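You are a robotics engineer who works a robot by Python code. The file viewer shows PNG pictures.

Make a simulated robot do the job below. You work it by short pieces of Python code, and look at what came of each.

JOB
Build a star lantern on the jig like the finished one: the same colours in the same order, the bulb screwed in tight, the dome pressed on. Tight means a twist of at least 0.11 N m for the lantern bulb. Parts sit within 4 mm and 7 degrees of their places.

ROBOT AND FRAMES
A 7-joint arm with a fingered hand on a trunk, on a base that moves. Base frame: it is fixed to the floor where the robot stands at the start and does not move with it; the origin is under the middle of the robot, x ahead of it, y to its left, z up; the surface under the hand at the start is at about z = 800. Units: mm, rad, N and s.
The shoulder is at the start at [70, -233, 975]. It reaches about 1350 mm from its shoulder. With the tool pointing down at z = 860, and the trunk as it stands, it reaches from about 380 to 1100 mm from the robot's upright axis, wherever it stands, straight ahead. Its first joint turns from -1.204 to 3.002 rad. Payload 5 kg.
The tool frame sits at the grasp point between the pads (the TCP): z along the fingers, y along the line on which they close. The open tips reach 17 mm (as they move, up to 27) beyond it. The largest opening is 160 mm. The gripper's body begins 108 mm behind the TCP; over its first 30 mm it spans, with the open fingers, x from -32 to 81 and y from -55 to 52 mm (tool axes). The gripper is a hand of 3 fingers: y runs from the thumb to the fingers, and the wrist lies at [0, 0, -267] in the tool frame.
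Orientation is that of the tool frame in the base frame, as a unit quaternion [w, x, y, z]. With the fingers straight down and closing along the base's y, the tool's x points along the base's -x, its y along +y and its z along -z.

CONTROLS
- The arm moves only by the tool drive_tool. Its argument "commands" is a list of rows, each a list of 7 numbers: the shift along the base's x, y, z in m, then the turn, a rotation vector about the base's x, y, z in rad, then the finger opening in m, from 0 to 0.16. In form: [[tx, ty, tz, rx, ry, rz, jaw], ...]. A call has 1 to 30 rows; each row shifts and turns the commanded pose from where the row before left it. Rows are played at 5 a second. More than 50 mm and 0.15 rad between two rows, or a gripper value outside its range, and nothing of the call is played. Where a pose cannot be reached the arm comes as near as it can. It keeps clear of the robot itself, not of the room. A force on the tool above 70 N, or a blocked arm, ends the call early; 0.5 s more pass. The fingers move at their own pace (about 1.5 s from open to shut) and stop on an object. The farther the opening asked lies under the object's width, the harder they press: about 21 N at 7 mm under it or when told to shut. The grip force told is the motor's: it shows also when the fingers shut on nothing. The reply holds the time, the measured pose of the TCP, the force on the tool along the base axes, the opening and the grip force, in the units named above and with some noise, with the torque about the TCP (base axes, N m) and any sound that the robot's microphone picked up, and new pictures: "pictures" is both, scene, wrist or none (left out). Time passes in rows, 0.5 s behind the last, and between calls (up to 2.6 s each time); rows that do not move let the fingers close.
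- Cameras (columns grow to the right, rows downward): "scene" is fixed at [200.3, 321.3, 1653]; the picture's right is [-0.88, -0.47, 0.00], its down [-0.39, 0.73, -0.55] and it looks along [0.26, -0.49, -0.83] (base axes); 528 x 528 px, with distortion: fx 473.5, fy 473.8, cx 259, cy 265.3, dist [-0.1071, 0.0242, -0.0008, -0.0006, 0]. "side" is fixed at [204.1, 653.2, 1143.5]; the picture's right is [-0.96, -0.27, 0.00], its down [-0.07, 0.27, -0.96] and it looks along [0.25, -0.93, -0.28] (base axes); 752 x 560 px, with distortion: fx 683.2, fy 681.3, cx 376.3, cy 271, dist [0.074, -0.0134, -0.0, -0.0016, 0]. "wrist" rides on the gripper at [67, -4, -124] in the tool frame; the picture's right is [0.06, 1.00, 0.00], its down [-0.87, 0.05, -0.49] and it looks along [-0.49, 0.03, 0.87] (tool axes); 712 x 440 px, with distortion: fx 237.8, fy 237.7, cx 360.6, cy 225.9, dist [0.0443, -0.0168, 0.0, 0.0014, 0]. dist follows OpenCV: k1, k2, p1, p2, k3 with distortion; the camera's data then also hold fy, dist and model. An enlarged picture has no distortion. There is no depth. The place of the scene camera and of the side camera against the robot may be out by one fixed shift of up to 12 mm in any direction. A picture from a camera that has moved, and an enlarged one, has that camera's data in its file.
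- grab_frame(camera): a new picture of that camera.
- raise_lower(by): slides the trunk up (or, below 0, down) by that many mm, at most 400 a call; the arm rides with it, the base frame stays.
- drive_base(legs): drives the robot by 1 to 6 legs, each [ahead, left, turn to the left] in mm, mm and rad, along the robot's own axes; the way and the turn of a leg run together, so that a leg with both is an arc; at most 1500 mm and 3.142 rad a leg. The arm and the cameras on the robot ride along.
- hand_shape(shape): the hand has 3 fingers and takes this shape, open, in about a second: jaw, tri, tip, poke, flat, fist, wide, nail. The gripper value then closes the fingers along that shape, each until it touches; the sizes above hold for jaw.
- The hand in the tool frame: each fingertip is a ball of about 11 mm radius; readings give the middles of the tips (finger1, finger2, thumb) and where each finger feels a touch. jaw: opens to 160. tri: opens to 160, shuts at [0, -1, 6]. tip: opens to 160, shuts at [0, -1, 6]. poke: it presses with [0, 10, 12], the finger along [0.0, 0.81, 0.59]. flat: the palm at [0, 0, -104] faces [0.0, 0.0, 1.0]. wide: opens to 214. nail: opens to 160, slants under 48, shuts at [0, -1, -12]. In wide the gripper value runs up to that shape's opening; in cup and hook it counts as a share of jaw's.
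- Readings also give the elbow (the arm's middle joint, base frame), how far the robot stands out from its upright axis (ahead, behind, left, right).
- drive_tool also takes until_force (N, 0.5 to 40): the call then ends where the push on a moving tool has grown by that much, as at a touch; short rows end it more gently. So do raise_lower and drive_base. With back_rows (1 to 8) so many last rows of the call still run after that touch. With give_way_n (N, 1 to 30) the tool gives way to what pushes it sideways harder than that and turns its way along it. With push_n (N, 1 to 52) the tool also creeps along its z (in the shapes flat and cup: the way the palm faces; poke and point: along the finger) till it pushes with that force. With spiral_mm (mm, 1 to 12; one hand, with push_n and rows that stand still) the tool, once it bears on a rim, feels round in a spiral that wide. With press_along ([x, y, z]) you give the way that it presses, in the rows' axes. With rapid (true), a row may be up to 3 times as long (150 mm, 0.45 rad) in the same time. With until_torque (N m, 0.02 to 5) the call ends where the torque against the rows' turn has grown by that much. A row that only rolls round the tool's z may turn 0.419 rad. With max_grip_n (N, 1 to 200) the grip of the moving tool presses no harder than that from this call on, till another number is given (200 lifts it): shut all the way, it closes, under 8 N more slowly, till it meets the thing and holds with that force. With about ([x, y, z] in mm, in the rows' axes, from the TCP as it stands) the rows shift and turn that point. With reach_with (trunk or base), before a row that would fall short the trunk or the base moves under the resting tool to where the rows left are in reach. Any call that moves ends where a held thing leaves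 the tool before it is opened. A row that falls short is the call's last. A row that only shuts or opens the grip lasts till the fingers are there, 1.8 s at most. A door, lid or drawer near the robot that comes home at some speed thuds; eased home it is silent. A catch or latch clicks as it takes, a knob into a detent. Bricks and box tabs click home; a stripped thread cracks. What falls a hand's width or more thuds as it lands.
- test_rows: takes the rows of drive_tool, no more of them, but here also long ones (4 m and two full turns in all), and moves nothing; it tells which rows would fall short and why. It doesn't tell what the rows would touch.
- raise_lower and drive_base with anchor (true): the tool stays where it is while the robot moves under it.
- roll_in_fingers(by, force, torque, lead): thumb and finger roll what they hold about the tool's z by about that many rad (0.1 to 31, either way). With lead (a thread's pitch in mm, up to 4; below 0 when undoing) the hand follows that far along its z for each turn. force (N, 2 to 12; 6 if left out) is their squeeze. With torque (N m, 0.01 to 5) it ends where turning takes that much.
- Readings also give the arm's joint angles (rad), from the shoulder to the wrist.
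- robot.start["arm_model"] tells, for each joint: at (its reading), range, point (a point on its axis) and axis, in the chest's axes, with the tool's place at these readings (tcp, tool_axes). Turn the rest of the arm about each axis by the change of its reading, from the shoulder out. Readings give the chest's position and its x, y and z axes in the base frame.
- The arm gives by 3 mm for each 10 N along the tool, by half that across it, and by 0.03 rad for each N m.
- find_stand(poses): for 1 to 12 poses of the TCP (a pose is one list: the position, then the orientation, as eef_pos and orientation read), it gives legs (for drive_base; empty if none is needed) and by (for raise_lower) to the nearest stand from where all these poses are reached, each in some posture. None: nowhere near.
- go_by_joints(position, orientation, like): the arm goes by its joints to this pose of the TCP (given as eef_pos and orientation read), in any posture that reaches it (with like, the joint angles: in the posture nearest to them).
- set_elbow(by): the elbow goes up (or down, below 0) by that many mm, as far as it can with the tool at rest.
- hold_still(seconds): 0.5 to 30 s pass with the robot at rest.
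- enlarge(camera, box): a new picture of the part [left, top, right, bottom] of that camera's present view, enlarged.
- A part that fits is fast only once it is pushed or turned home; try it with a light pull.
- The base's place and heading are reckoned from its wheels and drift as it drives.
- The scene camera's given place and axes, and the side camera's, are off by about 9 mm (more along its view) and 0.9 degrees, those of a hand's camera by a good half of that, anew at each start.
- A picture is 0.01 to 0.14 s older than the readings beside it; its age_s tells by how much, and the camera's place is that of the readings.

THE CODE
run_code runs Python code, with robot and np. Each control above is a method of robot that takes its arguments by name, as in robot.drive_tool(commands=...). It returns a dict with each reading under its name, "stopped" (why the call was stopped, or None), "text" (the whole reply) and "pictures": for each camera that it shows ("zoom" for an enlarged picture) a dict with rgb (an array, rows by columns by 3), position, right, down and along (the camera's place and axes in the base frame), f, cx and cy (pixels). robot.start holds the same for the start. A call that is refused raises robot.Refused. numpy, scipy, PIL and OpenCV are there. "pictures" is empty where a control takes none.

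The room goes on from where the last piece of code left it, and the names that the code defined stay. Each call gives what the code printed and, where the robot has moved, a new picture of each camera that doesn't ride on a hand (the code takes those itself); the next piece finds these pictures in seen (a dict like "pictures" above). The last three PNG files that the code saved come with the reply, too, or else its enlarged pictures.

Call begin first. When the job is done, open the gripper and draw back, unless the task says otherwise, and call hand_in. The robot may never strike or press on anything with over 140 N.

Request:
begin()

```text
The code runs in /workdir/runs/start0.
t: 0.0
eef_pos: [609.8, -333.7, 1123.1]
orientation: [0.001, -0.001, 1.0, 0.001]
force: [0.0, -1.0, -0.1]
torque: [-0.02, -0.01, 0.02]
finger_gap: 160.0
grip_force: 0.0
shape: jaw
fingertips: [[15.3, 89.6, 6.7], [-14.6, 89.6, 6.7], [-0.9, -91.8, 5.3]]
joint angles: [-0.22, 2.564, 0.648, 1.817, -1.461, 0.972, 0.764]
elbow: [204.9, -518.3, 1441.2]
trunk travel left (down, up): [-365.0, 575.0]
robot x, y, heading: [0.2, 3.3, -0.002]
stands out: [672.0, 280.0, 280.0, 627.0]
chest position: [2.5, -4.3, 973.4]
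chest axes: [[1.0, 0.0, -0.0028], [0.0, 1.0, 0.004], [0.0028, -0.004, 1.0]]
at 0 s; pictures: scene, side
```

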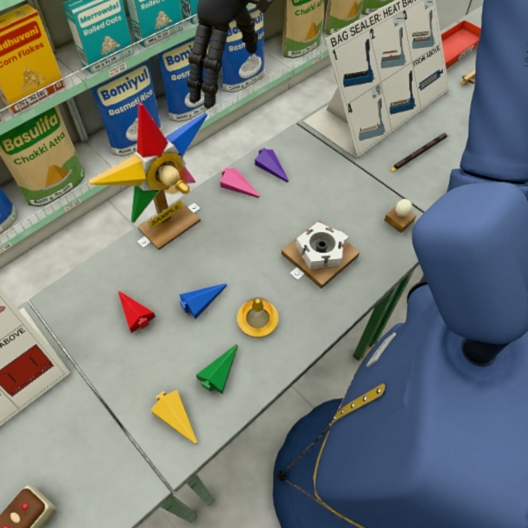

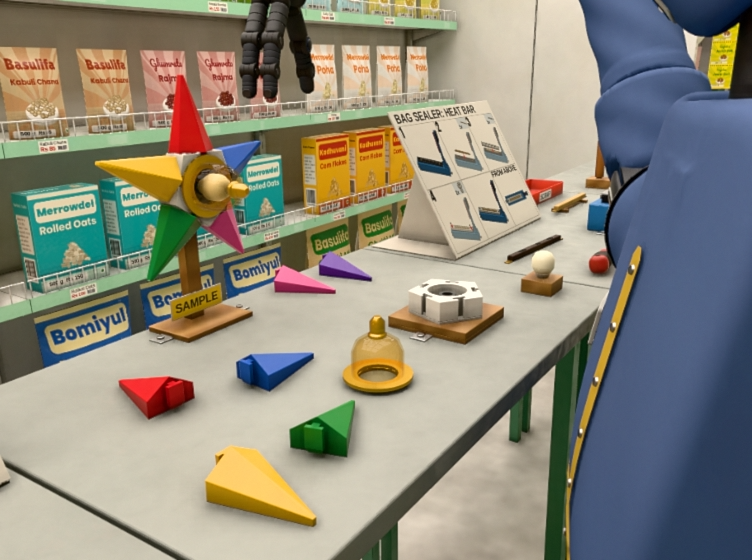

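```python
from PIL import Image
import numpy as np, cv2
print(robot.start.keys())
print(robot.start['arm_model'])
for k,v in robot.start['pictures'].items():
    print(k,{a:b for a,b in v.items() if a!='rgb'})
def save(p,name):
    Image.fromarray(np.asarray(p['rgb']).astype(np.uint8)).save(name)
r=robot.enlarge(camera='side',box=[80,60,300,350]); save(r['pictures']['zoom'],'a.png')
print(r['text'])
r=robot.enlarge(camera='side',box=[370,230,580,360]); save(r['pictures']['zoom'],'b.png')
r=robot.enlarge(camera='scene',box=[270,200,370,300]); save(r['pictures']['zoom'],'c.png')
print({a:b for a,b in r['pictures']['zoom'].items() if a!='rgb'})
```

```text
dict_keys(['stopped', 'text', 't', 'eef_pos', 'orientation', 'force', 'torque', 'finger_gap', 'grip_force', 'shape', 'fingertips', 'joint angles', 'elbow', 'trunk travel left (down, up)', 'robot x, y, heading', 'stands out', 'chest position', 'chest axes', 'pictures', 'arm_model'])
{'at': [-0.22061, 2.56337, 0.64699, 1.81706, -1.46102, 0.9718, 0.76515], 'range': [[-1.15192, 2.96706], [-0.40143, 2.56563], [-2.56563, 2.56563], [0.03491, 2.51327], [-1.46608, 1.46608], [-2.00713, 2.00713], [-3.00197, 3.00197]], 'point': [[67.3, -141.4, 1.3], [67.3, -229.3, 1.6], [97.7, -320.8, 139.8], [200.9, -515.4, 467.6], [546.4, -266.5, 474.7], [600.8, -322.8, 422.3], [601.3, -323.0, 367.3]], 'axis': [[0.0, -1.0, 0.004], [-0.9764, 0.0009, 0.2161], [0.1809, -0.5433, 0.8198], [-0.4943, 0.6704, 0.5534], [0.3828, -0.4037, 0.831], [0.7216, 0.6923, 0.0039], [0.0091, -0.0039, -1.0]], 'slides': [False, False, False, False, False, False, False], 'tcp': [603.2, -323.9, 155.6], 'tool_axes': [[-1.0, 0.0005, -0.0091], [0.0005, 1.0, -0.0039], [0.0091, -0.0039, -1.0]]}
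scene {'position': array([ 200.3,  321.3, 1653. ]), 'right': array([-0.8823, -0.4706,  0.    ]), 'down': array([-0.3915,  0.734 , -0.5549]), 'along': array([ 0.2611, -0.4896, -0.8319]), 'f': 473.5, 'cx': 259.0, 'cy': 265.3, 'fy': 473.8, 'dist': array([-0.1071,  0.0242, -0.0008, -0.0006,  0.    ]), 'model': 'radial', 'age_s': 0.092}
wrist {'position': array([ 542.1, -337.8, 1247. ]), 'right': array([-0.0615,  0.9981,  0.0037]), 'down': array([0.8679, 0.0516, 0.494 ]), 'along': array([ 0.4928,  0.0336, -0.8695]), 'f': 237.8, 'cx': 360.6, 'cy': 225.9, 'fy': 237.7, 'dist': array([ 0.0443, -0.0168,  0.    ,  0.0014,  0.    ]), 'model': 'radial', 'age_s': 0.052}
side {'position': array([ 204.1,  653.2, 1143.5]), 'right': array([-0.9641, -0.2655,  0.    ]), 'down': array([-0.0746,  0.2708, -0.9597]), 'along': array([ 0.2548, -0.9253, -0.2809]), 'f': 683.2, 'cx': 376.3, 'cy': 271.0, 'fy': 681.3, 'dist': array([ 0.074 , -0.0134, -0.    , -0.0016,  0.    ]), 'model': 'radial', 'age_s': 0.083}
1.94 times; it has an f, cx and cy of its own
{'position': array([ 200.3,  321.3, 1653. ]), 'right': array([-0.8823, -0.4706,  0.    ]), 'down': array([-0.3915,  0.734 , -0.5549]), 'along': array([ 0.2611, -0.4896, -0.8319]), 'f': 2478.7, 'cx': -57.8, 'cy': 344.6, 'age_s': 0.092}
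at 0 s; pictures: a.png, b.png, c.png
```

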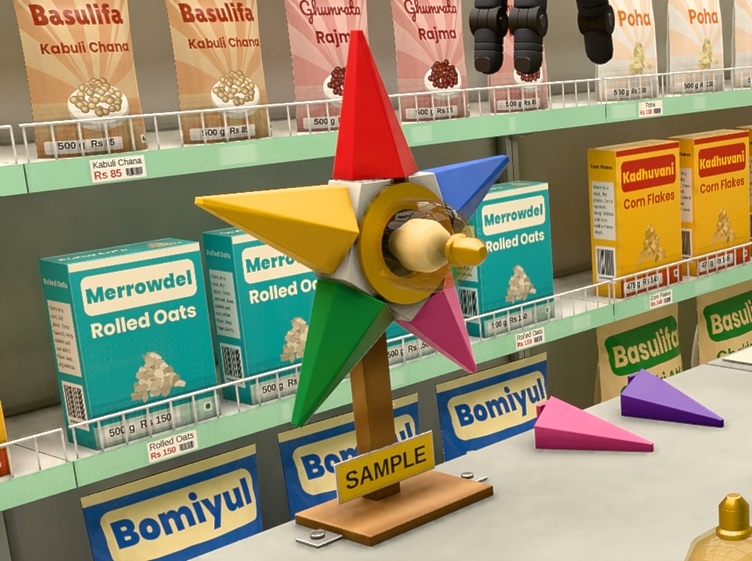

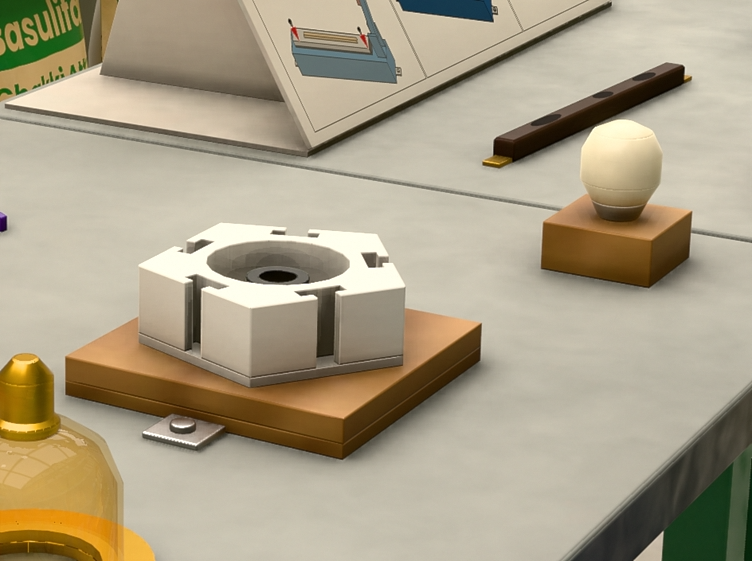

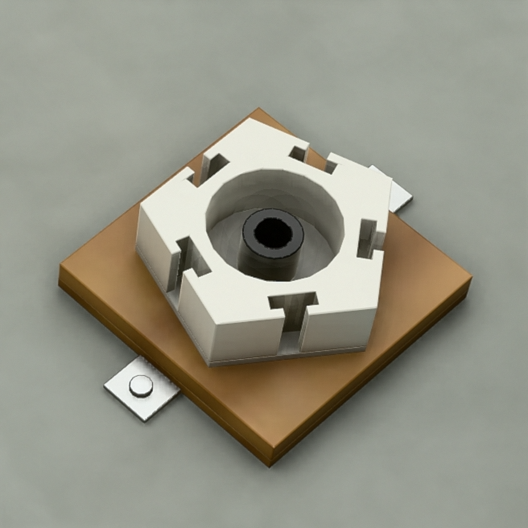

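```python
r=robot.enlarge(camera='side',box=[100,300,430,540]); save(r['pictures']['zoom'],'a.png')
r=robot.enlarge(camera='scene',box=[105,270,290,455]); save(r['pictures']['zoom'],'b.png')
r=robot.enlarge(camera='scene',box=[85,90,300,260]); save(r['pictures']['zoom'],'c.png')
```

```text
at 0 s; pictures: a.png, b.png, c.png
```

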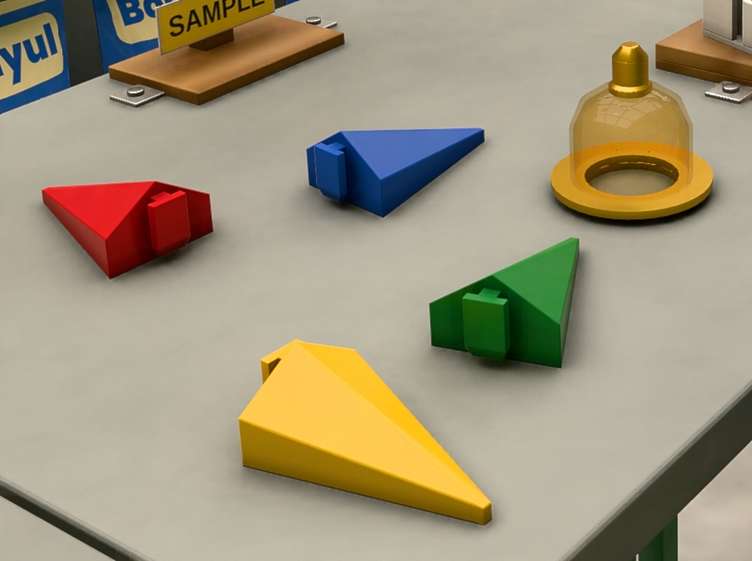

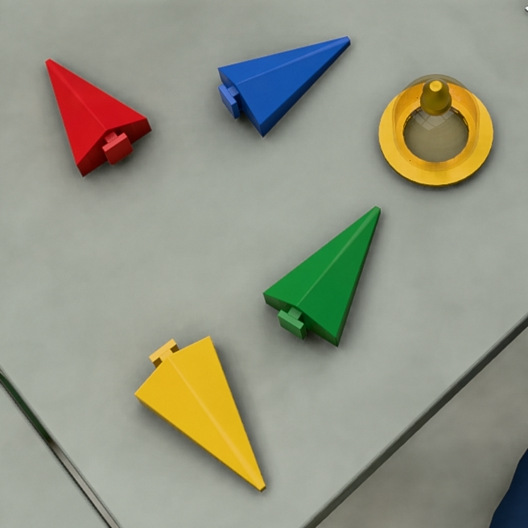

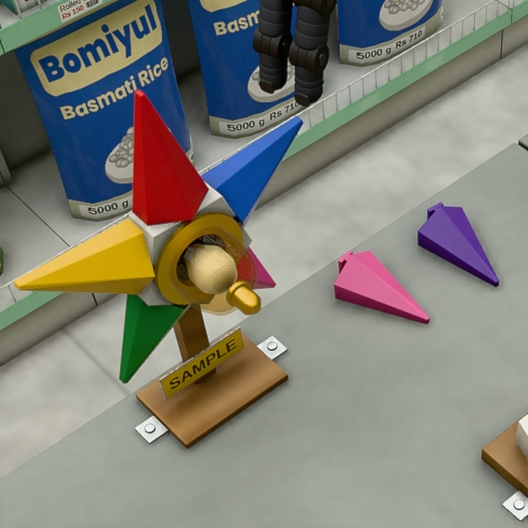

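```python
r=robot.enlarge(camera='side',box=[110,340,320,440]); save(r['pictures']['zoom'],'a.png')
r=robot.enlarge(camera='side',box=[270,300,430,470]); save(r['pictures']['zoom'],'b.png')
r=robot.grab_frame(camera='wrist'); save(r['pictures']['wrist'],'c.png')
```

```text
at 0 s; pictures: a.png, b.png, c.png
```

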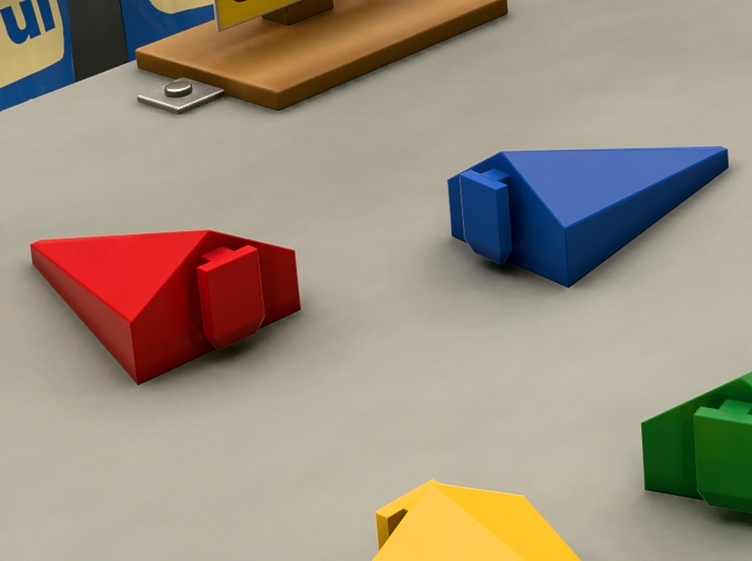

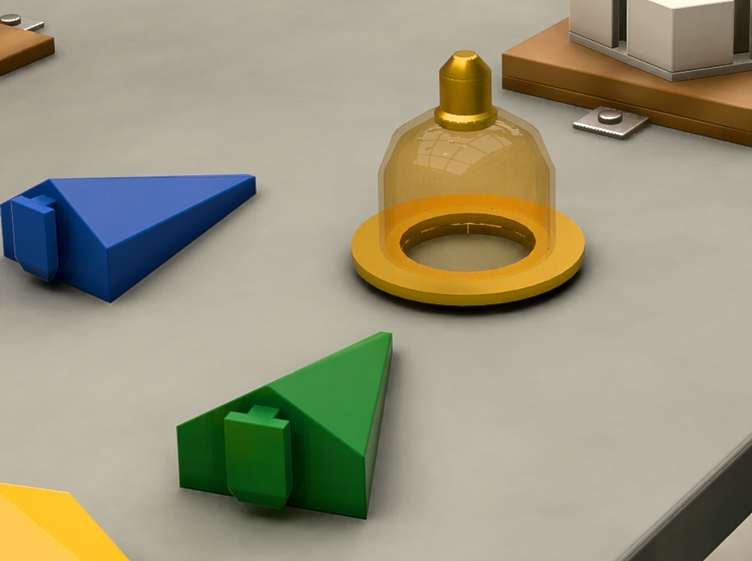

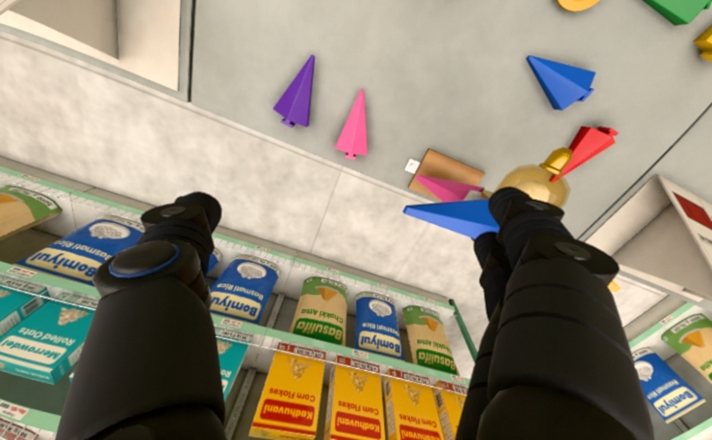

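```python
from scipy.spatial.transform import Rotation as Rot
from scipy.optimize import least_squares
np.set_printoptions(precision=2,suppress=True,linewidth=150)
def Kof(p): return np.array([[p['f'],0,p['cx']],[0,p.get('fy',p['f']),p['cy']],[0,0,1.]])
def Dof(p): return np.array(p['dist'],float) if 'dist' in p and p['dist'] is not None else np.zeros(5)
def Rof(p):
    R=np.array([p['right'],p['down'],p['along']],float).T
    u,s,vt=np.linalg.svd(R); return u@vt
def ray(p,uv):
    n=cv2.undistortPointsIter(np.array(uv,float).reshape(-1,1,2),Kof(p),Dof(p),None,None,(3,50,1e-9)).reshape(-1,2)
    d=np.c_[n,np.ones(len(n))]@Rof(p).T
    return d/np.linalg.norm(d,axis=1)[:,None]
def onz(p,uv,z):
    d=ray(p,uv); o=np.array(p['position'],float)
    return o+d*((z-o[2])/d[:,2])[:,None]
def proj(p,X):
    Xc=(np.array(X,float).reshape(-1,3)-p['position'])@Rof(p)
    return cv2.projectPoints(Xc,np.zeros(3),np.zeros(3),Kof(p),Dof(p))[0].reshape(-1,2)
def tri(obs):
    A=np.zeros((3,3));b=np.zeros(3)
    L=[]
    for p,uv in obs:
        d=ray(p,uv)[0];o=np.array(p['position'],float);M=np.eye(3)-np.outer(d,d);A+=M;b+=M@o;L.append((M,o))
    X=np.linalg.solve(A,b)
    return X,[float(np.linalg.norm(M@(X-o))) for M,o in L]
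S0=robot.start['pictures']['scene'];D0=robot.start['pictures']['side'];W0=robot.start['pictures']['wrist']
pts={'redtip':((119,292),(120,382)),'bluetip':((226,285),(313,355)),'greentip':((237,346),(353,403)),'yeltip':((196,442),(315,521)),'pinktip':((259,196),(335,291)),'purptip':((288,181),(371,279)),
'domeknob':((257,301),(377,317)),'bulb':((404,207),(543,264)),'hub':((322,242),(447,288)),'sampletop':((141,104),(181,76)),'sampleknob':((186,189),(247,190)),'sampleyel':((90,181),(96,163)),'sampleblue':((207,114),(260,141))}
for k,(a,b) in pts.items():
    print(k,*tri([(S0,a),(D0,b)]))
print(onz(W0,[(312,55),(363,90),(528,56)],803))
```

```text
redtip [699.62  11.86 787.44] [3.9427308899477524, 3.9427308899475544]
bluetip [ 503.06 -107.88  793.82] [5.03469861765478, 5.034698617654683]
greentip [414.24   3.   792.79] [4.459471213688998, 4.459471213689022]
yeltip [387.44 197.73 786.65] [5.569794809651206, 5.569794809651076]
pinktip [ 558.84 -360.81  796.31] [4.836363857000462, 4.83636385700048]
purptip [ 518.61 -437.17  797.7 ] [4.602028937971505, 4.602028937971566]
domeknob [406.47 -66.91 869.53] [4.8077212547464425, 4.807721254746483]
bulb [ 233.24 -451.13  842.13] [5.699589409963049, 5.699589409963032]
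hub [ 358.39 -268.68  846.78] [4.955045671738299, 4.9550456717382865]
sampletop [ 700.88 -184.46 1135.34] [1.5235810218002204, 1.5235810218000976]
sampleknob [ 604.52 -153.84  995.54] [4.09327846348668, 4.093278463486607]
sampleyel [ 749.55  -60.39 1035.18] [1.1458264620341296, 1.1458264620341485]
sampleblue [ 652.97 -310.44 1041.8 ] [1.8444040460301638, 1.8444040460303472]
[[ 502.94 -412.06  803.  ]
 [ 542.92 -332.41  803.  ]
 [ 486.28  -88.53  803.  ]]
at 0 s; pictures: none, as the robot has not moved
```

```python
import pickle,time
st={'r':robot.start,'jaw':0.16}
def Rq(q): return Rot.from_quat([q[1],q[2],q[3],q[0]]).as_matrix()
def qR(R):
    q=Rot.from_matrix(R).as_quat(); return [float(q[3]),float(q[0]),float(q[1]),float(q[2])]
def Rz(a): return Rot.from_rotvec([0,0,a]).as_matrix()
RD=np.diag([-1.,1,-1])
def Rdown(yaw_deg): return Rz(np.radians(yaw_deg))@RD   # yaw 0: tool x along -x (camera on the robot side, looks to +x)
def pose(r=None):
    r=r or st['r']; return np.array(r['eef_pos'],float),Rq(r['orientation'])
def yaw_of(R): return np.degrees(np.arctan2(-R[1,0],-R[0,0]))
def rows_between(p0,R0,p1,R1,jaw,step=40,astep=0.12,n=None):
    d=(np.array(p1,float)-p0); rv=Rot.from_matrix(R1@R0.T).as_rotvec()
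    n=n or max(1,int(np.ceil(max(np.linalg.norm(d)/step,np.linalg.norm(rv)/astep))))
    return [[*map(float,d/n/1000),*map(float,rv/n),jaw] for _ in range(n)]
def show(r=None):
    r=r or st['r']; p,R=pose(r)
    print('t',r['t'],'pos',p,'yaw %.1f'%yaw_of(R),'z',R[:,2].round(3).tolist(),'F',r['force'],'T',r['torque'],'gap',r['finger_gap'],'grip',r['grip_force'],'stop',r['stopped'],'q',r['joint angles'])
def drive(rows,**k):
    k.setdefault('pictures','none')
    r=robot.drive_tool(commands=rows,**k); st['r']=r; st['jaw']=rows[-1][6]; return r
def move(p1,R1=None,jaw=None,step=40,astep=0.12,quiet=False,**k):
    p0,R0=pose(); R1=R0 if R1 is None else R1; jaw=st['jaw'] if jaw is None else jaw
    rows=rows_between(p0,R0,p1,R1,jaw,step,astep)
    for i in range(0,len(rows),30):
        r=drive(rows[i:i+30],**k)
        if r['stopped']: break
    if not quiet: show()
    return r
def test(wps,jaw=None):
    p0,R0=pose(); rows=[]
    for p1,R1 in wps:
        rows+=rows_between(p0,R0,p1,R1,st['jaw'] if jaw is None else jaw,n=1); p0,R0=np.array(p1,float),R1
    r=robot.test_rows(commands=rows); print(r['text']); return r
test([([420,-270,1100],Rdown(0)),([420,-270,980],Rdown(0))])
test([([480,-100,1120],Rdown(0)),([480,40,1000],Rdown(0)),([480,150,900],Rdown(0))])
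for y in range(-180,180,45):
    a=np.radians(y)
    r=robot.find_stand(poses=[[358+70*np.cos(a),-268+70*np.sin(a),840]+qR(Rdown(y))]); print(y,r['text'])
```

```text
every row is in reach
fingertips at the last pose, as now bent (base frame): [[404.0, -178.0, 975.0], [434.0, -178.0, 975.0], [418.0, -360.0, 976.0]]
would fall short: row 1, 2, 3 (row 1: joint 2, 5 at its end (1 is at the shoulder); short by 23.0 mm and 0.017 rad; another posture of the arm reaches the last pose; with reach_with the robot looks for a place from which the rows are in reach)
fingertips at the last pose, as now bent (base frame): [[464.0, 242.0, 895.0], [494.0, 242.0, 895.0], [478.0, 60.0, 896.0]]
-180 legs: []
by: -300.0
-135 legs: []
by: -200.0
-90 legs: []
by: -200.0
-45 legs: []
by: -100.0
0 legs: []
by: -100.0
45 legs: []
by: -100.0
90 legs: []
by: -200.0
135 legs: []
by: -200.0
at 0 s; pictures: scene, side
```

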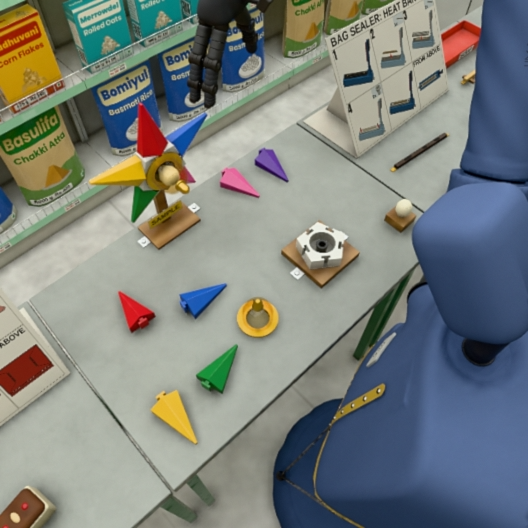

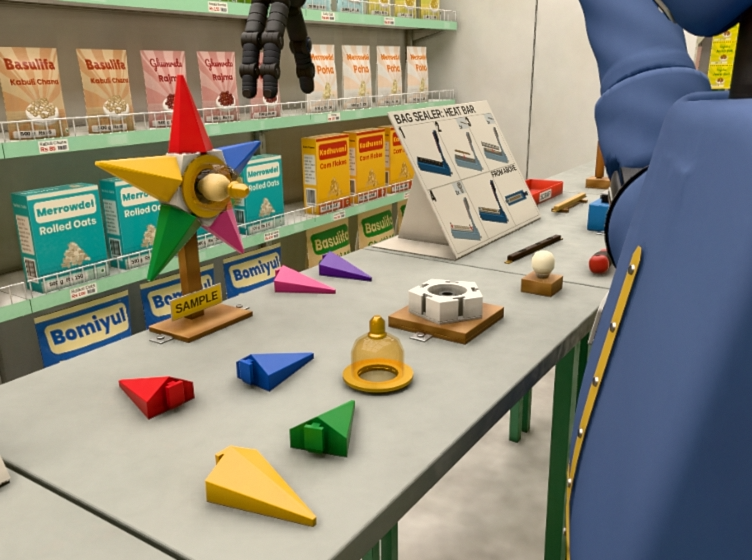

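```python
AM=robot.start['arm_model']
q_at=np.array(AM['at']);rng=np.array(AM['range']);Pp=np.array(AM['point']);Ax=np.array(AM['axis']);Ax/=np.linalg.norm(Ax,axis=1)[:,None]
T0p=np.array(AM['tcp']);T0R=np.array(AM['tool_axes']).T
def fk(q,full=False):
    R=np.eye(3);t=np.zeros(3);pts=[];axs=[]
    for i in range(7):
        pts.append(R@Pp[i]+t);axs.append(R@Ax[i])
        Ri=Rot.from_rotvec(Ax[i]*(q[i]-q_at[i])).as_matrix()
        t=t+R@(Pp[i]-Ri@Pp[i]);R=R@Ri
    if full: return R@T0p+t,R@T0R,np.array(pts),np.array(axs)
    return R@T0p+t,R@T0R
mid=rng.mean(1);half=(rng[:,1]-rng[:,0])/2
def ik(p,R,chest,q0,w=0.02):
    def f(q):
        a,B=fk(q)
        return np.r_[(a+chest-p)/100,Rot.from_matrix(B@R.T).as_rotvec()*3,w*((q-mid)/half)**3]
    s=least_squares(f,np.clip(q0,rng[:,0]+1e-3,rng[:,1]-1e-3),bounds=(rng[:,0],rng[:,1]),max_nfev=60)
    return s.x,np.linalg.norm(s.fun[:6]),np.min(np.minimum(s.x-rng[:,0],rng[:,1]-s.x)[:6])
P={'hub':(358,-268,850),'hubN':(290,-268,840),'hubF':(430,-268,840),'bulb':(233,-451,850),'dome':(406,-67,870),'red':(640,20,815),'yel':(440,150,815),'pink':(610,-360,815),'hi':(450,0,980)}
t0=time.time()
for bx,by,cz in [(0,0,973),(0,0,773),(-200,0,973),(-200,0,800),(-250,100,973),(-250,100,1150),(-250,100,800)]:
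    ch=np.array([bx,by,cz]);print(ch)
    for k,p in P.items():
        q,e,m=ik(np.array(p),Rdown(0),ch,np.array([-0.2,2.0,0.6,1.8,-1.0,1.0,0.7]))
        print('   ',k,q,'err %.3f margin %.2f'%(e,m),'elbow',(fk(q,True)[2][3]+ch).round())
print(time.time()-t0)
```

```text
[  0   0 973]
    hub [-0.07  2.57  0.33  2.51 -0.71  0.75  1.45] err 0.645 margin 0.00 elbow [ 136. -523. 1450.]
    hubN [-0.04  2.57  0.28  2.51 -0.71  0.86  1.41] err 1.173 margin 0.00 elbow [ 119. -525. 1451.]
    hubF [-0.15  2.57  0.36  2.51 -0.71  0.59  1.48] err 0.153 margin 0.00 elbow [ 173. -522. 1443.]
    bulb [ 0.49  2.57 -0.49  2.51 -0.92  0.79  0.66] err 0.769 margin 0.00 elbow [-122. -548. 1398.]
    dome [-0.85  2.57  1.54  2.51 -1.25  0.63  2.04] err 0.008 margin 0.00 elbow [ 438. -502. 1298.]
    red [-1.15  2.57  1.48  2.09 -1.33  0.35  1.58] err 0.679 margin 0.00 elbow [ 517. -503. 1174.]
    yel [-1.12  2.57  1.57  2.42 -1.06  0.37  2.02] err 1.458 margin 0.00 elbow [ 508. -503. 1193.]
    pink [-0.49  2.35  0.53  2.15 -1.09  0.49  1.1 ] err 0.000 margin 0.22 elbow [ 286. -616. 1320.]
    hi [-0.74  2.57  1.55  2.3  -1.25  0.78  1.9 ] err 0.378 margin 0.00 elbow [ 399. -502. 1338.]
[  0   0 773]
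    hub [ 0.16  2.39  0.69  2.42 -1.16  1.1   1.35] err 0.000 margin 0.09 elbow [  28. -593. 1202.]
    hubN [ 0.46  2.57  0.4   2.51 -0.82  1.2   1.42] err 0.056 margin 0.00 elbow [-117. -521. 1219.]
    hubF [ 0.    2.42  0.69  2.32 -1.18  1.    1.29] err 0.000 margin 0.14 elbow [  94. -579. 1215.]
    bulb [ 0.7   2.56 -0.03  2.44 -1.39  1.12  0.57] err 0.000 margin 0.00 elbow [-209. -535. 1157.]
    dome [-0.4   2.57  1.37  2.25 -1.23  1.03  1.77] err 0.001 margin 0.00 elbow [ 265. -502. 1225.]
    red [-0.9   2.57  1.54  1.97 -1.42  0.62  1.5 ] err 0.808 margin 0.00 elbow [ 453. -502. 1080.]
    yel [-0.71  2.57  1.55  2.28 -0.95  0.73  2.09] err 1.328 margin 0.00 elbow [ 387. -502. 1149.]
    pink [-0.24  2.49  0.51  1.97 -1.22  0.84  0.92] err 0.000 margin 0.07 elbow [ 206. -553. 1214.]
    hi [-0.47  2.57  1.52  2.04 -1.39  1.05  1.64] err 0.588 margin 0.00 elbow [ 293. -502. 1213.]
[-200    0  973]
    hub [-0.49  2.39  0.72  2.28 -1.1   0.55  1.33] err 0.000 margin 0.17 elbow [  92. -592. 1342.]
    hubN [-0.41  2.34  0.71  2.43 -1.07  0.54  1.43] err 0.000 margin 0.08 elbow [  56. -612. 1341.]
    hubF [-0.59  2.44  0.73  2.12 -1.11  0.54  1.24] err 0.000 margin 0.12 elbow [ 139. -570. 1331.]
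    bulb [ 0.1   2.26  0.06  2.42 -1.11  0.56  0.97] err 0.000 margin 0.09 elbow [-133. -661. 1336.]
    dome [-1.03  2.57  1.46  2.1  -1.47  0.49  1.54] err 0.115 margin 0.00 elbow [ 289. -503. 1228.]
    red [-1.15  2.57  1.35  1.78 -1.2   0.31  1.27] err 1.185 margin 0.00 elbow [ 319. -504. 1169.]
    yel [-1.15  2.57  1.46  2.12 -1.09  0.3   1.67] err 1.517 margin 0.00 elbow [ 317. -503. 1173.]
    pink [-0.78  2.53  0.65  1.65 -1.12  0.59  0.87] err 0.000 margin 0.04 elbow [ 221. -533. 1291.]
    hi [-0.96  2.57  1.54  1.97 -1.46  0.57  1.47] err 0.673 margin 0.00 elbow [ 270. -502. 1258.]
[-200    0  800]
    hub [-0.24  2.5   0.7   2.1  -1.2   0.88  1.16] err 0.000 margin 0.07 elbow [   4. -546. 1246.]
    hubN [-0.14  2.44  0.7   2.25 -1.17  0.89  1.26] err 0.000 margin 0.13 elbow [ -43. -573. 1239.]
    hubF [-0.36  2.54  0.7   1.96 -1.22  0.84  1.08] err 0.000 margin 0.02 elbow [  63. -523. 1240.]
    bulb [ 0.23  2.43  0.15  2.23 -1.24  0.9   0.78] err 0.000 margin 0.13 elbow [-196. -589. 1230.]
    dome [-0.72  2.57  1.38  1.97 -1.47  0.75  1.4 ] err 0.313 margin 0.00 elbow [ 197. -503. 1167.]
    red [-1.08  2.57  1.54  1.69 -1.39  0.41  1.22] err 1.328 margin 0.00 elbow [ 300. -503. 1035.]
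    yel [-0.96  2.57  1.54  2.04 -1.15  0.53  1.69] err 1.562 margin 0.00 elbow [ 270. -502. 1085.]
    pink [-0.69  2.57  0.79  1.45 -1.47  0.72  0.63] err 0.006 margin 0.00 elbow [ 197. -511. 1160.]
    hi [-0.71  2.57  1.49  1.82 -1.47  0.77  1.37] err 0.973 margin 0.00 elbow [ 190. -502. 1173.]
[-250  100  973]
    hub [-0.42  2.36  0.51  2.13 -1.11  0.56  1.06] err 0.000 margin 0.21 elbow [  15. -512. 1337.]
    hubN [-0.31  2.3   0.46  2.29 -1.1   0.53  1.13] err 0.000 margin 0.23 elbow [ -32. -534. 1335.]
    hubF [-0.56  2.41  0.57  1.97 -1.11  0.56  1.  ] err 0.000 margin 0.16 elbow [  71. -489. 1326.]
    bulb [ 0.08  2.27 -0.1   2.2  -1.11  0.55  0.7 ] err 0.000 margin 0.29 elbow [-173. -559. 1338.]
    dome [-0.7   2.57  0.94  2.04 -1.16  0.59  1.35] err 0.000 margin 0.00 elbow [ 148. -408. 1334.]
    red [-1.15  2.57  1.31  1.62 -1.3   0.32  1.08] err 0.851 margin 0.00 elbow [ 269. -404. 1168.]
    yel [-1.15  2.57  1.44  2.02 -1.25  0.33  1.52] err 0.954 margin 0.00 elbow [ 268. -403. 1172.]
    pink [-0.82  2.54  0.54  1.43 -1.12  0.67  0.66] err 0.000 margin 0.03 elbow [ 183. -432. 1277.]
    hi [-0.85  2.57  1.31  1.84 -1.47  0.61  1.25] err 0.301 margin 0.00 elbow [ 190. -403. 1295.]
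[-250  100 1150]
    hub [-0.71  2.3   0.51  2.18 -0.98  0.25  1.12] err 0.000 margin 0.26 elbow [  97. -533. 1427.]
    hubN [-0.65  2.25  0.44  2.32 -0.98  0.18  1.17] err 0.000 margin 0.19 elbow [  64. -554. 1426.]
    hubF [-0.82  2.37  0.56  2.01 -0.97  0.3   1.05] err 0.000 margin 0.20 elbow [ 141. -508. 1414.]
    bulb [-0.16  2.11 -0.14  2.25 -0.99  0.22  0.75] err 0.000 margin 0.26 elbow [-100. -612. 1428.]
    dome [-0.94  2.57  0.88  2.1  -1.04  0.3   1.42] err 0.000 margin 0.00 elbow [ 225. -410. 1420.]
    red [-1.15  2.57  0.98  1.73 -0.92  0.25  1.17] err 1.061 margin 0.00 elbow [ 271. -408. 1334.]
    yel [-1.15  2.57  1.1   2.09 -0.92  0.15  1.51] err 1.195 margin 0.00 elbow [ 271. -406. 1337.]
    pink [-1.03  2.49  0.56  1.47 -0.96  0.49  0.75] err 0.000 margin 0.08 elbow [ 225. -455. 1363.]
    hi [-1.14  2.57  1.38  1.92 -1.47  0.36  1.34] err 0.083 margin 0.00 elbow [ 266. -403. 1353.]
[-250  100  800]
    hub [-0.22  2.5   0.49  1.96 -1.23  0.86  0.89] err 0.000 margin 0.07 elbow [ -51. -451. 1244.]
    hubN [-0.1   2.44  0.45  2.12 -1.21  0.85  0.97] err 0.000 margin 0.12 elbow [-107. -476. 1239.]
    hubF [-0.36  2.54  0.52  1.81 -1.23  0.84  0.83] err 0.000 margin 0.03 elbow [  13. -430. 1235.]
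    bulb [ 0.16  2.46 -0.01  2.03 -1.25  0.85  0.53] err 0.000 margin 0.11 elbow [-214. -483. 1238.]
    dome [-0.61  2.57  1.11  1.85 -1.47  0.78  1.13] err 0.078 margin 0.00 elbow [ 109. -405. 1196.]
    red [-1.05  2.57  1.46  1.54 -1.47  0.4   1.02] err 1.040 margin 0.00 elbow [ 246. -403. 1043.]
    yel [-0.98  2.57  1.54  1.93 -1.36  0.53  1.48] err 1.061 margin 0.00 elbow [ 226. -402. 1076.]
    pink [-0.73  2.57  0.68  1.24 -1.47  0.75  0.4 ] err 0.091 margin 0.00 elbow [ 162. -414. 1144.]
    hi [-0.61  2.57  1.24  1.72 -1.47  0.79  1.14] err 0.724 margin 0.00 elbow [ 106. -404. 1199.]
3.864773750305176
at 0 s; pictures: none, as the robot has not moved
```

```python
print(Pp, Ax)
rs=np.random.RandomState(0)
def best(p,R,ch,n=8):
    out=[]
    for i in range(n):
        q0=mid+half*rs.uniform(-.8,.8,7)
        q,e,m=ik(np.array(p),R,ch,q0)
        if e<0.01 and not any(np.abs(q-o[1])[:6].max()<0.15 for o in out): out.append((m,q))
    return sorted(out,key=lambda a:-a[0])
t0=time.time()
for ch in [(0,0,1400),(-150,0,1250),(-150,0,1450)]:
    ch=np.array(ch);print(ch)
    for k,p in P.items():
        for m,q in best(p,Rdown(0),ch)[:2]:
            print('   ',k,q,'margin %.2f'%m,'elbow',(fk(q,True)[2][3]+ch).round())
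print(time.time()-t0)
```

```text
[[  67.3 -141.4    1.3]
 [  67.3 -229.3    1.6]
 [  97.7 -320.8  139.8]
 [ 200.9 -515.4  467.6]
 [ 546.4 -266.5  474.7]
 [ 600.8 -322.8  422.3]
 [ 601.3 -323.   367.3]] [[ 0.   -1.    0.  ]
 [-0.98  0.    0.22]
 [ 0.18 -0.54  0.82]
 [-0.49  0.67  0.55]
 [ 0.38 -0.4   0.83]
 [ 0.72  0.69  0.  ]
 [ 0.01 -0.   -1.  ]]
[   0    0 1400]
    hub [ 1.48  0.96 -2.14  2.51 -1.19 -0.55  1.46] margin 0.00 elbow [ 413. -671. 1351.]
    hubF [ 1.48  0.95 -2.08  2.38 -1.18 -0.44  1.35] margin 0.14 elbow [ 418. -667. 1354.]
    dome [ 1.63  0.36 -2.17  2.4  -1.11 -0.37  1.93] margin 0.11 elbow [ 604. -398. 1414.]
    yel [ 1.53 -0.02 -2.07  2.02 -1.12 -0.25  1.99] margin 0.34 elbow [ 627. -186. 1360.]
    pink [ 1.45  1.   -1.95  1.96 -1.15 -0.23  0.92] margin 0.32 elbow [ 396. -683. 1351.]
    pink [ 1.81 -0.29  2.5   1.99  0.7  -0.09  1.6 ] margin 0.06 elbow [ 603.  -88. 1503.]
    hi [ 1.87  0.26 -2.07  2.37 -1.07 -0.08  2.02] margin 0.14 elbow [ 600. -341. 1547.]
[-150    0 1250]
    hub [ 1.92  0.92 -2.15  2.39 -1.21 -0.06  1.4 ] margin 0.12 elbow [ 268. -656. 1362.]
    hubF [ 1.89  0.87 -2.13  2.23 -1.2  -0.02  1.29] margin 0.27 elbow [ 289. -638. 1357.]
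    hubF [-1.01  2.43  0.64  2.24 -0.9   0.03  1.33] margin 0.14 elbow [ 304. -579. 1464.]
    bulb [-0.39  2.04 -0.09  2.51 -0.92 -0.12  0.97] margin 0.00 elbow [  47. -731. 1471.]
    bulb [ 2.07 -0.1   2.22  2.51  0.82 -0.12  0.94] margin 0.00 elbow [ 421. -203. 1501.]
    red [ 1.79  0.23 -2.08  1.58 -1.1   0.21  1.34] margin 0.36 elbow [ 462. -328. 1353.]
    yel [ 1.81  0.06 -2.02  1.91 -1.08  0.09  1.81] margin 0.39 elbow [ 467. -228. 1372.]
    pink [ 1.81  0.84 -2.11  1.74 -1.19  0.1   0.88] margin 0.28 elbow [ 311. -624. 1329.]
    pink [ 2.   -0.3   2.43  1.78  0.79  0.26  1.74] margin 0.10 elbow [ 424.  -85. 1450.]
    hi [ 2.11  0.35 -2.03  2.12 -1.08  0.3   1.73] margin 0.38 elbow [ 388. -389. 1516.]
[-150    0 1450]
    hub [ 1.41  0.91 -2.    2.18 -1.15 -0.39  1.2 ] margin 0.32 elbow [ 281. -653. 1379.]
    hubN [ 1.34  0.95 -2.01  2.29 -1.16 -0.5   1.26] margin 0.23 elbow [ 260. -666. 1358.]
    hubF [ 1.42  0.86 -1.98  2.02 -1.13 -0.31  1.11] margin 0.34 elbow [ 303. -633. 1380.]
    bulb [ 0.9   1.42 -1.53  2.28 -1.13 -0.46  0.76] margin 0.23 elbow [  14. -779. 1379.]
    bulb [ 1.62 -0.1   2.35  2.29  0.91 -0.43  1.13] margin 0.22 elbow [ 479. -197. 1455.]
    dome [ 1.54  0.45 -2.08  2.06 -1.11 -0.26  1.55] margin 0.36 elbow [ 436. -447. 1421.]
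    red [ 1.44  0.22 -1.99  1.37 -1.1  -0.03  1.17] margin 0.36 elbow [ 467. -318. 1368.]
    red [ 0.42 -0.08 -0.44  1.47  0.36 -1.9  -1.48] margin 0.10 elbow [ 179. -172.  957.]
    yel [ 1.44  0.06 -2.03  1.7  -1.11 -0.18  1.62] margin 0.35 elbow [ 474. -229. 1365.]
    yel [ 0.25 -0.04 -0.77  1.76  0.36 -1.99 -1.14] margin 0.02 elbow [  82. -180.  915.]
    pink [ 1.39  0.8  -1.91  1.55 -1.1  -0.11  0.74] margin 0.36 elbow [ 324. -609. 1369.]
    pink [ 1.65 -0.3   2.38  1.59  0.79  0.07  1.86] margin 0.10 elbow [ 462.  -89. 1470.]
    hi [ 1.76  0.32 -2.08  2.04 -1.09 -0.03  1.66] margin 0.38 elbow [ 454. -377. 1539.]
18.66828441619873
at 0 s; pictures: none, as the robot has not moved
```

```python
qn=np.array([1.45,0.7,-2.0,2.1,-1.15,-0.3,1.2])
P['hubhi']=(358,-268,950);P['hubNhi']=(290,-268,930);P['bulbhi']=(233,-451,930)
for ch in [(0,0,1480),(0,0,1540),(-100,0,1480)]:
    ch=np.array(ch);print(ch)
    for k,p in P.items():
        q,e,m=ik(np.array(p),Rdown(0),ch,qn)
        print('   ',k,q,'err %.3f margin %.2f'%(e,m),'elbow',(fk(q,True)[2][3]+ch).round())
```

```text
[   0    0 1480]
    hub [ 1.21  0.98 -2.    2.38 -1.16 -0.66  1.3 ] err 0.000 margin 0.13 elbow [ 381. -678. 1349.]
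    hubN [ 1.1   1.   -2.01  2.45 -1.16 -0.8   1.33] err 0.000 margin 0.07 elbow [ 356. -684. 1318.]
    hubF [ 1.25  0.95 -1.96  2.25 -1.14 -0.55  1.22] err 0.000 margin 0.26 elbow [ 398. -668. 1357.]
    bulb [ 0.09  1.56 -1.07  2.41 -0.79 -0.66  0.56] err 0.000 margin 0.11 elbow [  89. -791. 1448.]
    dome [ 1.45  0.39 -2.16  2.28 -1.12 -0.49  1.81] err 0.000 margin 0.23 elbow [ 592. -415. 1399.]
    red [ 1.39  0.29 -2.02  1.71 -1.1  -0.23  1.4 ] err 0.000 margin 0.37 elbow [ 604. -357. 1371.]
    yel [ 1.36  0.   -2.08  1.91 -1.14 -0.36  1.88] err 0.000 margin 0.32 elbow [ 613. -200. 1348.]
    pink [ 1.25  0.97 -1.84  1.86 -1.1  -0.31  0.83] err 0.000 margin 0.37 elbow [ 393. -674. 1367.]
    hi [ 1.71  0.25 -2.11  2.3  -1.09 -0.22  1.95] err 0.000 margin 0.21 elbow [ 617. -338. 1538.]
    hubhi [ 1.81  0.77 -2.57  2.51 -0.87 -0.49  1.46] err 0.108 margin 0.00 elbow [ 479. -607. 1552.]
    hubNhi [ 1.67  0.8  -2.57  2.51 -0.85 -0.58  1.42] err 0.383 margin 0.00 elbow [ 473. -619. 1493.]
    bulbhi [-0.91  2.15 -0.4   2.51 -0.2  -0.56  0.65] err 0.087 margin 0.00 elbow [ 322. -706. 1639.]
[   0    0 1540]
    hub [ 1.01  0.99 -1.87  2.27 -1.11 -0.72  1.16] err 0.000 margin 0.24 elbow [ 348. -680. 1354.]
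    hubN [ 0.86  1.02 -1.83  2.33 -1.1  -0.85  1.14] err 0.000 margin 0.18 elbow [ 306. -691. 1325.]
    hubF [ 1.07  0.95 -1.86  2.15 -1.1  -0.61  1.1 ] err 0.000 margin 0.36 elbow [ 375. -665. 1363.]
    bulb [ 0.07  1.48 -1.12  2.3  -0.71 -0.69  0.46] err 0.000 margin 0.21 elbow [  90. -786. 1461.]
    dome [ 1.31  0.43 -2.13  2.19 -1.13 -0.57  1.7 ] err 0.000 margin 0.33 elbow [ 570. -432. 1390.]
    red [ 1.27  0.29 -1.97  1.61 -1.09 -0.3   1.3 ] err 0.000 margin 0.37 elbow [ 588. -356. 1369.]
    yel [ 1.23  0.03 -2.06  1.81 -1.15 -0.44  1.76] err 0.000 margin 0.32 elbow [ 593. -214. 1341.]
    pink [ 1.11  0.94 -1.76  1.76 -1.06 -0.36  0.75] err 0.000 margin 0.41 elbow [ 387. -663. 1378.]
    hi [ 1.58  0.26 -2.13  2.23 -1.1  -0.32  1.89] err 0.000 margin 0.29 elbow [ 618. -343. 1530.]
    hubhi [ 1.34  0.97 -2.08  2.45 -1.18 -0.61  1.39] err 0.000 margin 0.07 elbow [ 399. -675. 1449.]
    hubNhi [ 1.21  0.98 -2.1   2.5  -1.18 -0.76  1.42] err 0.000 margin 0.01 elbow [ 380. -678. 1408.]
    bulbhi [ 0.08  1.59 -1.03  2.44 -0.82 -0.65  0.59] err 0.000 margin 0.07 elbow [  88. -792. 1525.]
[-100    0 1480]
    hub [ 1.3   0.94 -1.97  2.22 -1.14 -0.49  1.21] err 0.000 margin 0.29 elbow [ 310. -663. 1373.]
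    hubN [ 1.21  0.97 -1.97  2.32 -1.15 -0.61  1.25] err 0.000 margin 0.20 elbow [ 285. -674. 1348.]
    hubF [ 1.32  0.89 -1.95  2.08 -1.12 -0.41  1.12] err 0.000 margin 0.34 elbow [ 332. -645. 1376.]
    bulb [ 0.59  1.45 -1.33  2.3  -1.03 -0.55  0.68] err 0.000 margin 0.21 elbow [  33. -783. 1401.]
    dome [ 1.47  0.45 -2.1   2.12 -1.11 -0.36  1.61] err 0.000 margin 0.36 elbow [ 483. -445. 1414.]
    red [ 1.39  0.25 -1.98  1.47 -1.1  -0.12  1.22] err 0.000 margin 0.37 elbow [ 509. -334. 1372.]
    yel [ 1.38  0.05 -2.04  1.75 -1.12 -0.27  1.68] err 0.000 margin 0.34 elbow [ 517. -226. 1360.]
    pink [ 1.31  0.86 -1.86  1.63 -1.09 -0.19  0.75] err 0.000 margin 0.37 elbow [ 347. -630. 1373.]
    hi [ 1.71  0.31 -2.09  2.11 -1.09 -0.12  1.73] err 0.000 margin 0.38 elbow [ 509. -371. 1540.]
    hubhi [ 1.58  0.94 -2.09  2.37 -1.19 -0.35  1.36] err 0.000 margin 0.15 elbow [ 325. -663. 1468.]
    hubNhi [ 1.49  0.96 -2.11  2.46 -1.19 -0.49  1.42] err 0.000 margin 0.05 elbow [ 314. -670. 1437.]
    bulbhi [ 0.73  1.52 -1.32  2.42 -1.18 -0.46  0.81] err 0.000 margin 0.09 elbow [  17. -789. 1442.]
at 0 s; pictures: none, as the robot has not moved
```

```python
r=robot.raise_lower(by=300); st['r']=r; show(); print(r['chest position'],r['elbow'])
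```

```text
t 4.2 pos [ 609.8 -333.4 1422.6] yaw 0.1 z [-0.0, 0.004, -1.0] F [-0.6, 0.3, -0.1] T [0.01, -0.03, -0.03] gap 160.0 grip 0.1 stop None q [-0.22, 2.564, 0.648, 1.817, -1.463, 0.976, 0.764]
[2.9, -4.6, 1273.1] [206.1, -520.9, 1737.3]
at 4 s; pictures: scene, side
```

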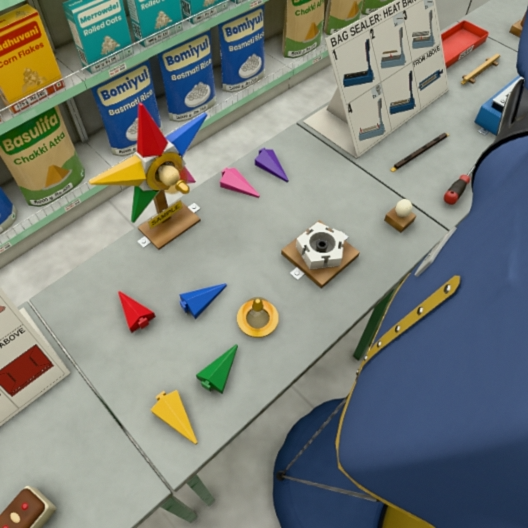

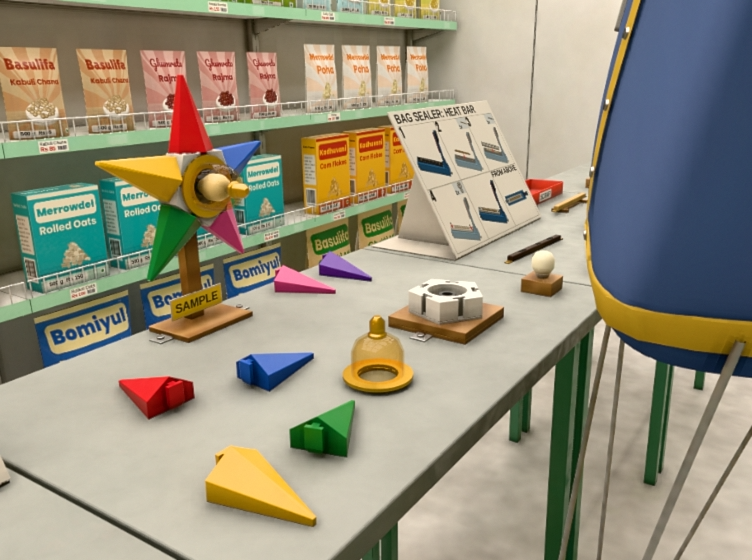

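```python
r=robot.raise_lower(by=260); st['r']=r; show(); print(r['chest position'],r['elbow'])
ch=np.array(r['chest position'])
tp=np.array([540,-330,1290.])
q,e,m=ik(tp,Rdown(0),ch,np.array([2.0,0.9,-2.0,2.1,-1.15,0.2,1.2]));print(q,e,m,fk(q,True)[2][3]+ch)
q0=np.array(r['joint angles'])
for s in np.linspace(0,1,9):
    a,B,pp,_=fk(q0+(q-q0)*s,True);print((a+ch).round(),B[:,2],(pp[3]+ch).round())
```

```text
t 7.9 pos [ 611.4 -333.4 1683.4] yaw 0.1 z [-0.0, 0.004, -1.0] F [-0.2, -0.1, -1.5] T [0.03, 0.02, 0.02] gap 160.0 grip 0.0 stop None q [-0.22, 2.566, 0.649, 1.817, -1.463, 0.976, 0.766]
[5.0, -6.9, 1532.9] [206.3, -519.7, 1998.3]
[ 2.31  1.   -2.21  2.35 -1.31  0.28  1.26] 0.0001840980908452997 0.15474383503406264 [ 328.16 -692.84 1741.69]
[ 607. -329. 1690.] [ 0.01 -0.   -1.  ] [ 206. -521. 2001.]
[ 538. -509. 1679.] [ 0.12  0.06 -0.99] [  67. -618. 1948.]
[ 476. -611. 1594.] [ 0.19  0.19 -0.96] [ -22. -699. 1842.]
[ 460. -623. 1477.] [ 0.2   0.34 -0.92] [ -42. -757. 1715.]
[ 486. -559. 1376.] [ 0.16  0.47 -0.87] [   5. -790. 1606.]
[ 521. -456. 1316.] [ 0.06  0.52 -0.85] [  99. -798. 1547.]
[ 541. -360. 1290.] [-0.02  0.45 -0.89] [ 207. -782. 1555.]
[ 543. -311. 1281.] [-0.05  0.27 -0.96] [ 293. -746. 1626.]
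[ 540. -330. 1290.] [-0.  0. -1.] [ 328. -693. 1742.]
at 8 s; pictures: scene, side
```

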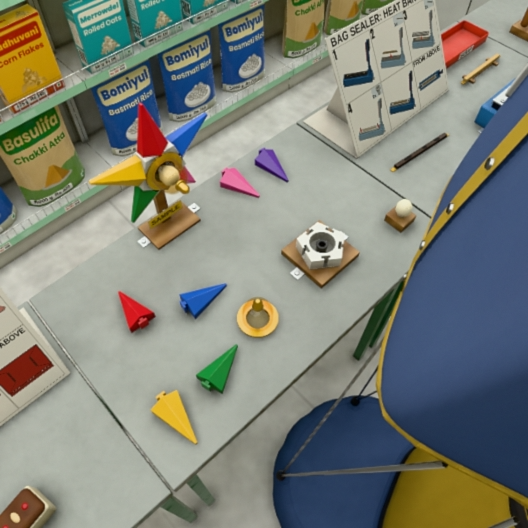

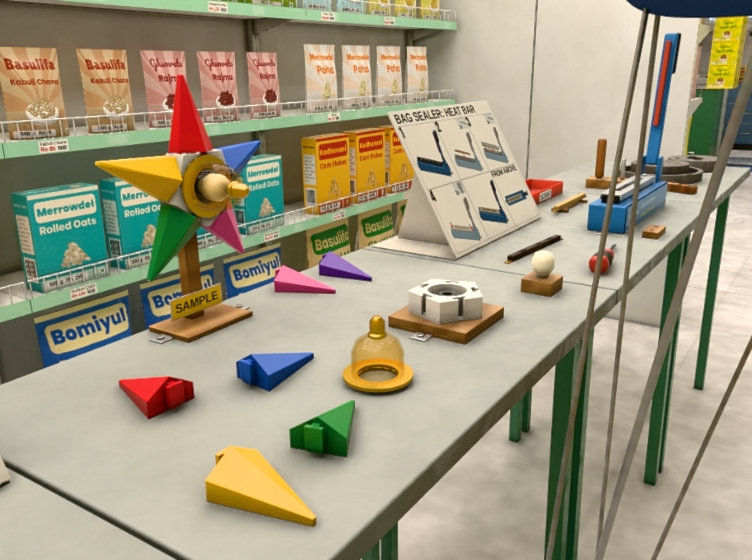

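```python
print('sealer',onz(D0,[(600,232),(660,205),(415,257),(455,258),(540,220)],795))
r=robot.go_by_joints(position=tp.tolist(),orientation=qR(Rdown(0)),like=q.tolist()); st['r']=r; show(); print(r['chest position'],r['elbow'])
```

```text
sealer [[  119.96  -928.28   795.  ]
 [  -43.29 -1302.23   795.  ]
 [  473.27  -608.95   795.  ]
 [  396.83  -622.21   795.  ]
 [  254.28 -1026.47   795.  ]]
t 20.7 pos [ 540.4 -330.  1290.7] yaw -0.0 z [0.0, 0.0, -1.0] F [-0.5, -0.7, -0.1] T [0.02, 0.02, 0.0] gap 160.1 grip 0.1 stop None q [2.374, 0.972, -2.279, 2.365, -1.265, 0.279, 1.281]
[4.8, -8.1, 1535.6] [324.1, -681.4, 1762.7]
at 21 s; pictures: scene, side
```

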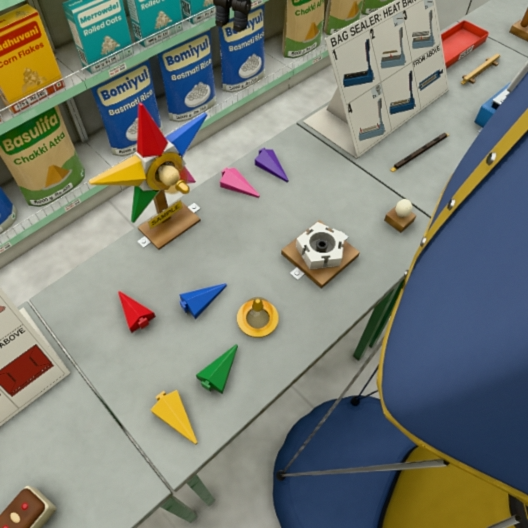

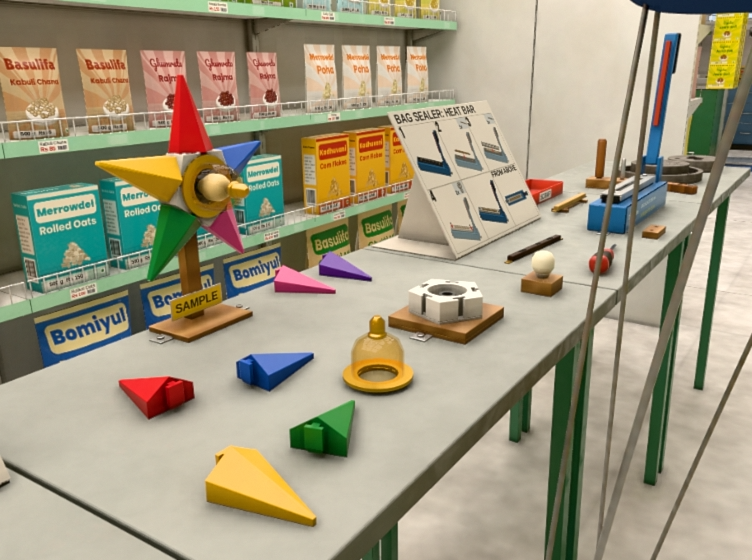

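```python
wps=[([490,-330,1100],Rdown(0)),([470,-300,1000],Rdown(0)),([420,-270,930],Rdown(0))]
t=test(wps)
if 'every row' in t['text']:
    for p,R in wps: move(p,R)
    r=robot.grab_frame(camera='wrist'); save(r['pictures']['wrist'],'a.png'); print(r.keys()); print(st['r']['elbow'],st['r']['chest position'])
```

```text
every row is in reach
fingertips at the last pose, as now bent (base frame): [[405.0, -180.0, 923.0], [435.0, -180.0, 923.0], [420.0, -362.0, 924.0]]
t 22.1 pos [ 489.2 -327.  1100.1] yaw -0.0 z [0.0, 0.0, -1.0] F [0.1, 0.5, -0.1] T [-0.04, -0.02, 0.01] gap 160.1 grip 0.2 stop None q [2.039, 0.972, -2.4, 2.41, -1.091, -0.138, 1.3]
t 23.2 pos [ 469.4 -300.8 1002.1] yaw 0.0 z [0.002, -0.002, -1.0] F [-0.2, 0.2, 0.3] T [-0.02, 0.01, 0.0] gap 160.1 grip 0.0 stop None q [1.831, 0.88, -2.429, 2.363, -0.972, -0.325, 1.314]
t 24.8 pos [ 421.9 -270.2  930.4] yaw -0.0 z [-0.002, 0.0, -1.0] F [-0.4, -1.0, -0.1] T [0.0, -0.01, -0.02] gap 160.1 grip 0.1 stop None q [1.532, 0.869, -2.272, 2.346, -1.021, -0.508, 1.342]
dict_keys(['stopped', 'text', 'taken', 'pictures'])
[451.5, -645.4, 1492.5] [4.9, -6.7, 1534.2]
at 25 s; pictures: scene, side, a.png
```

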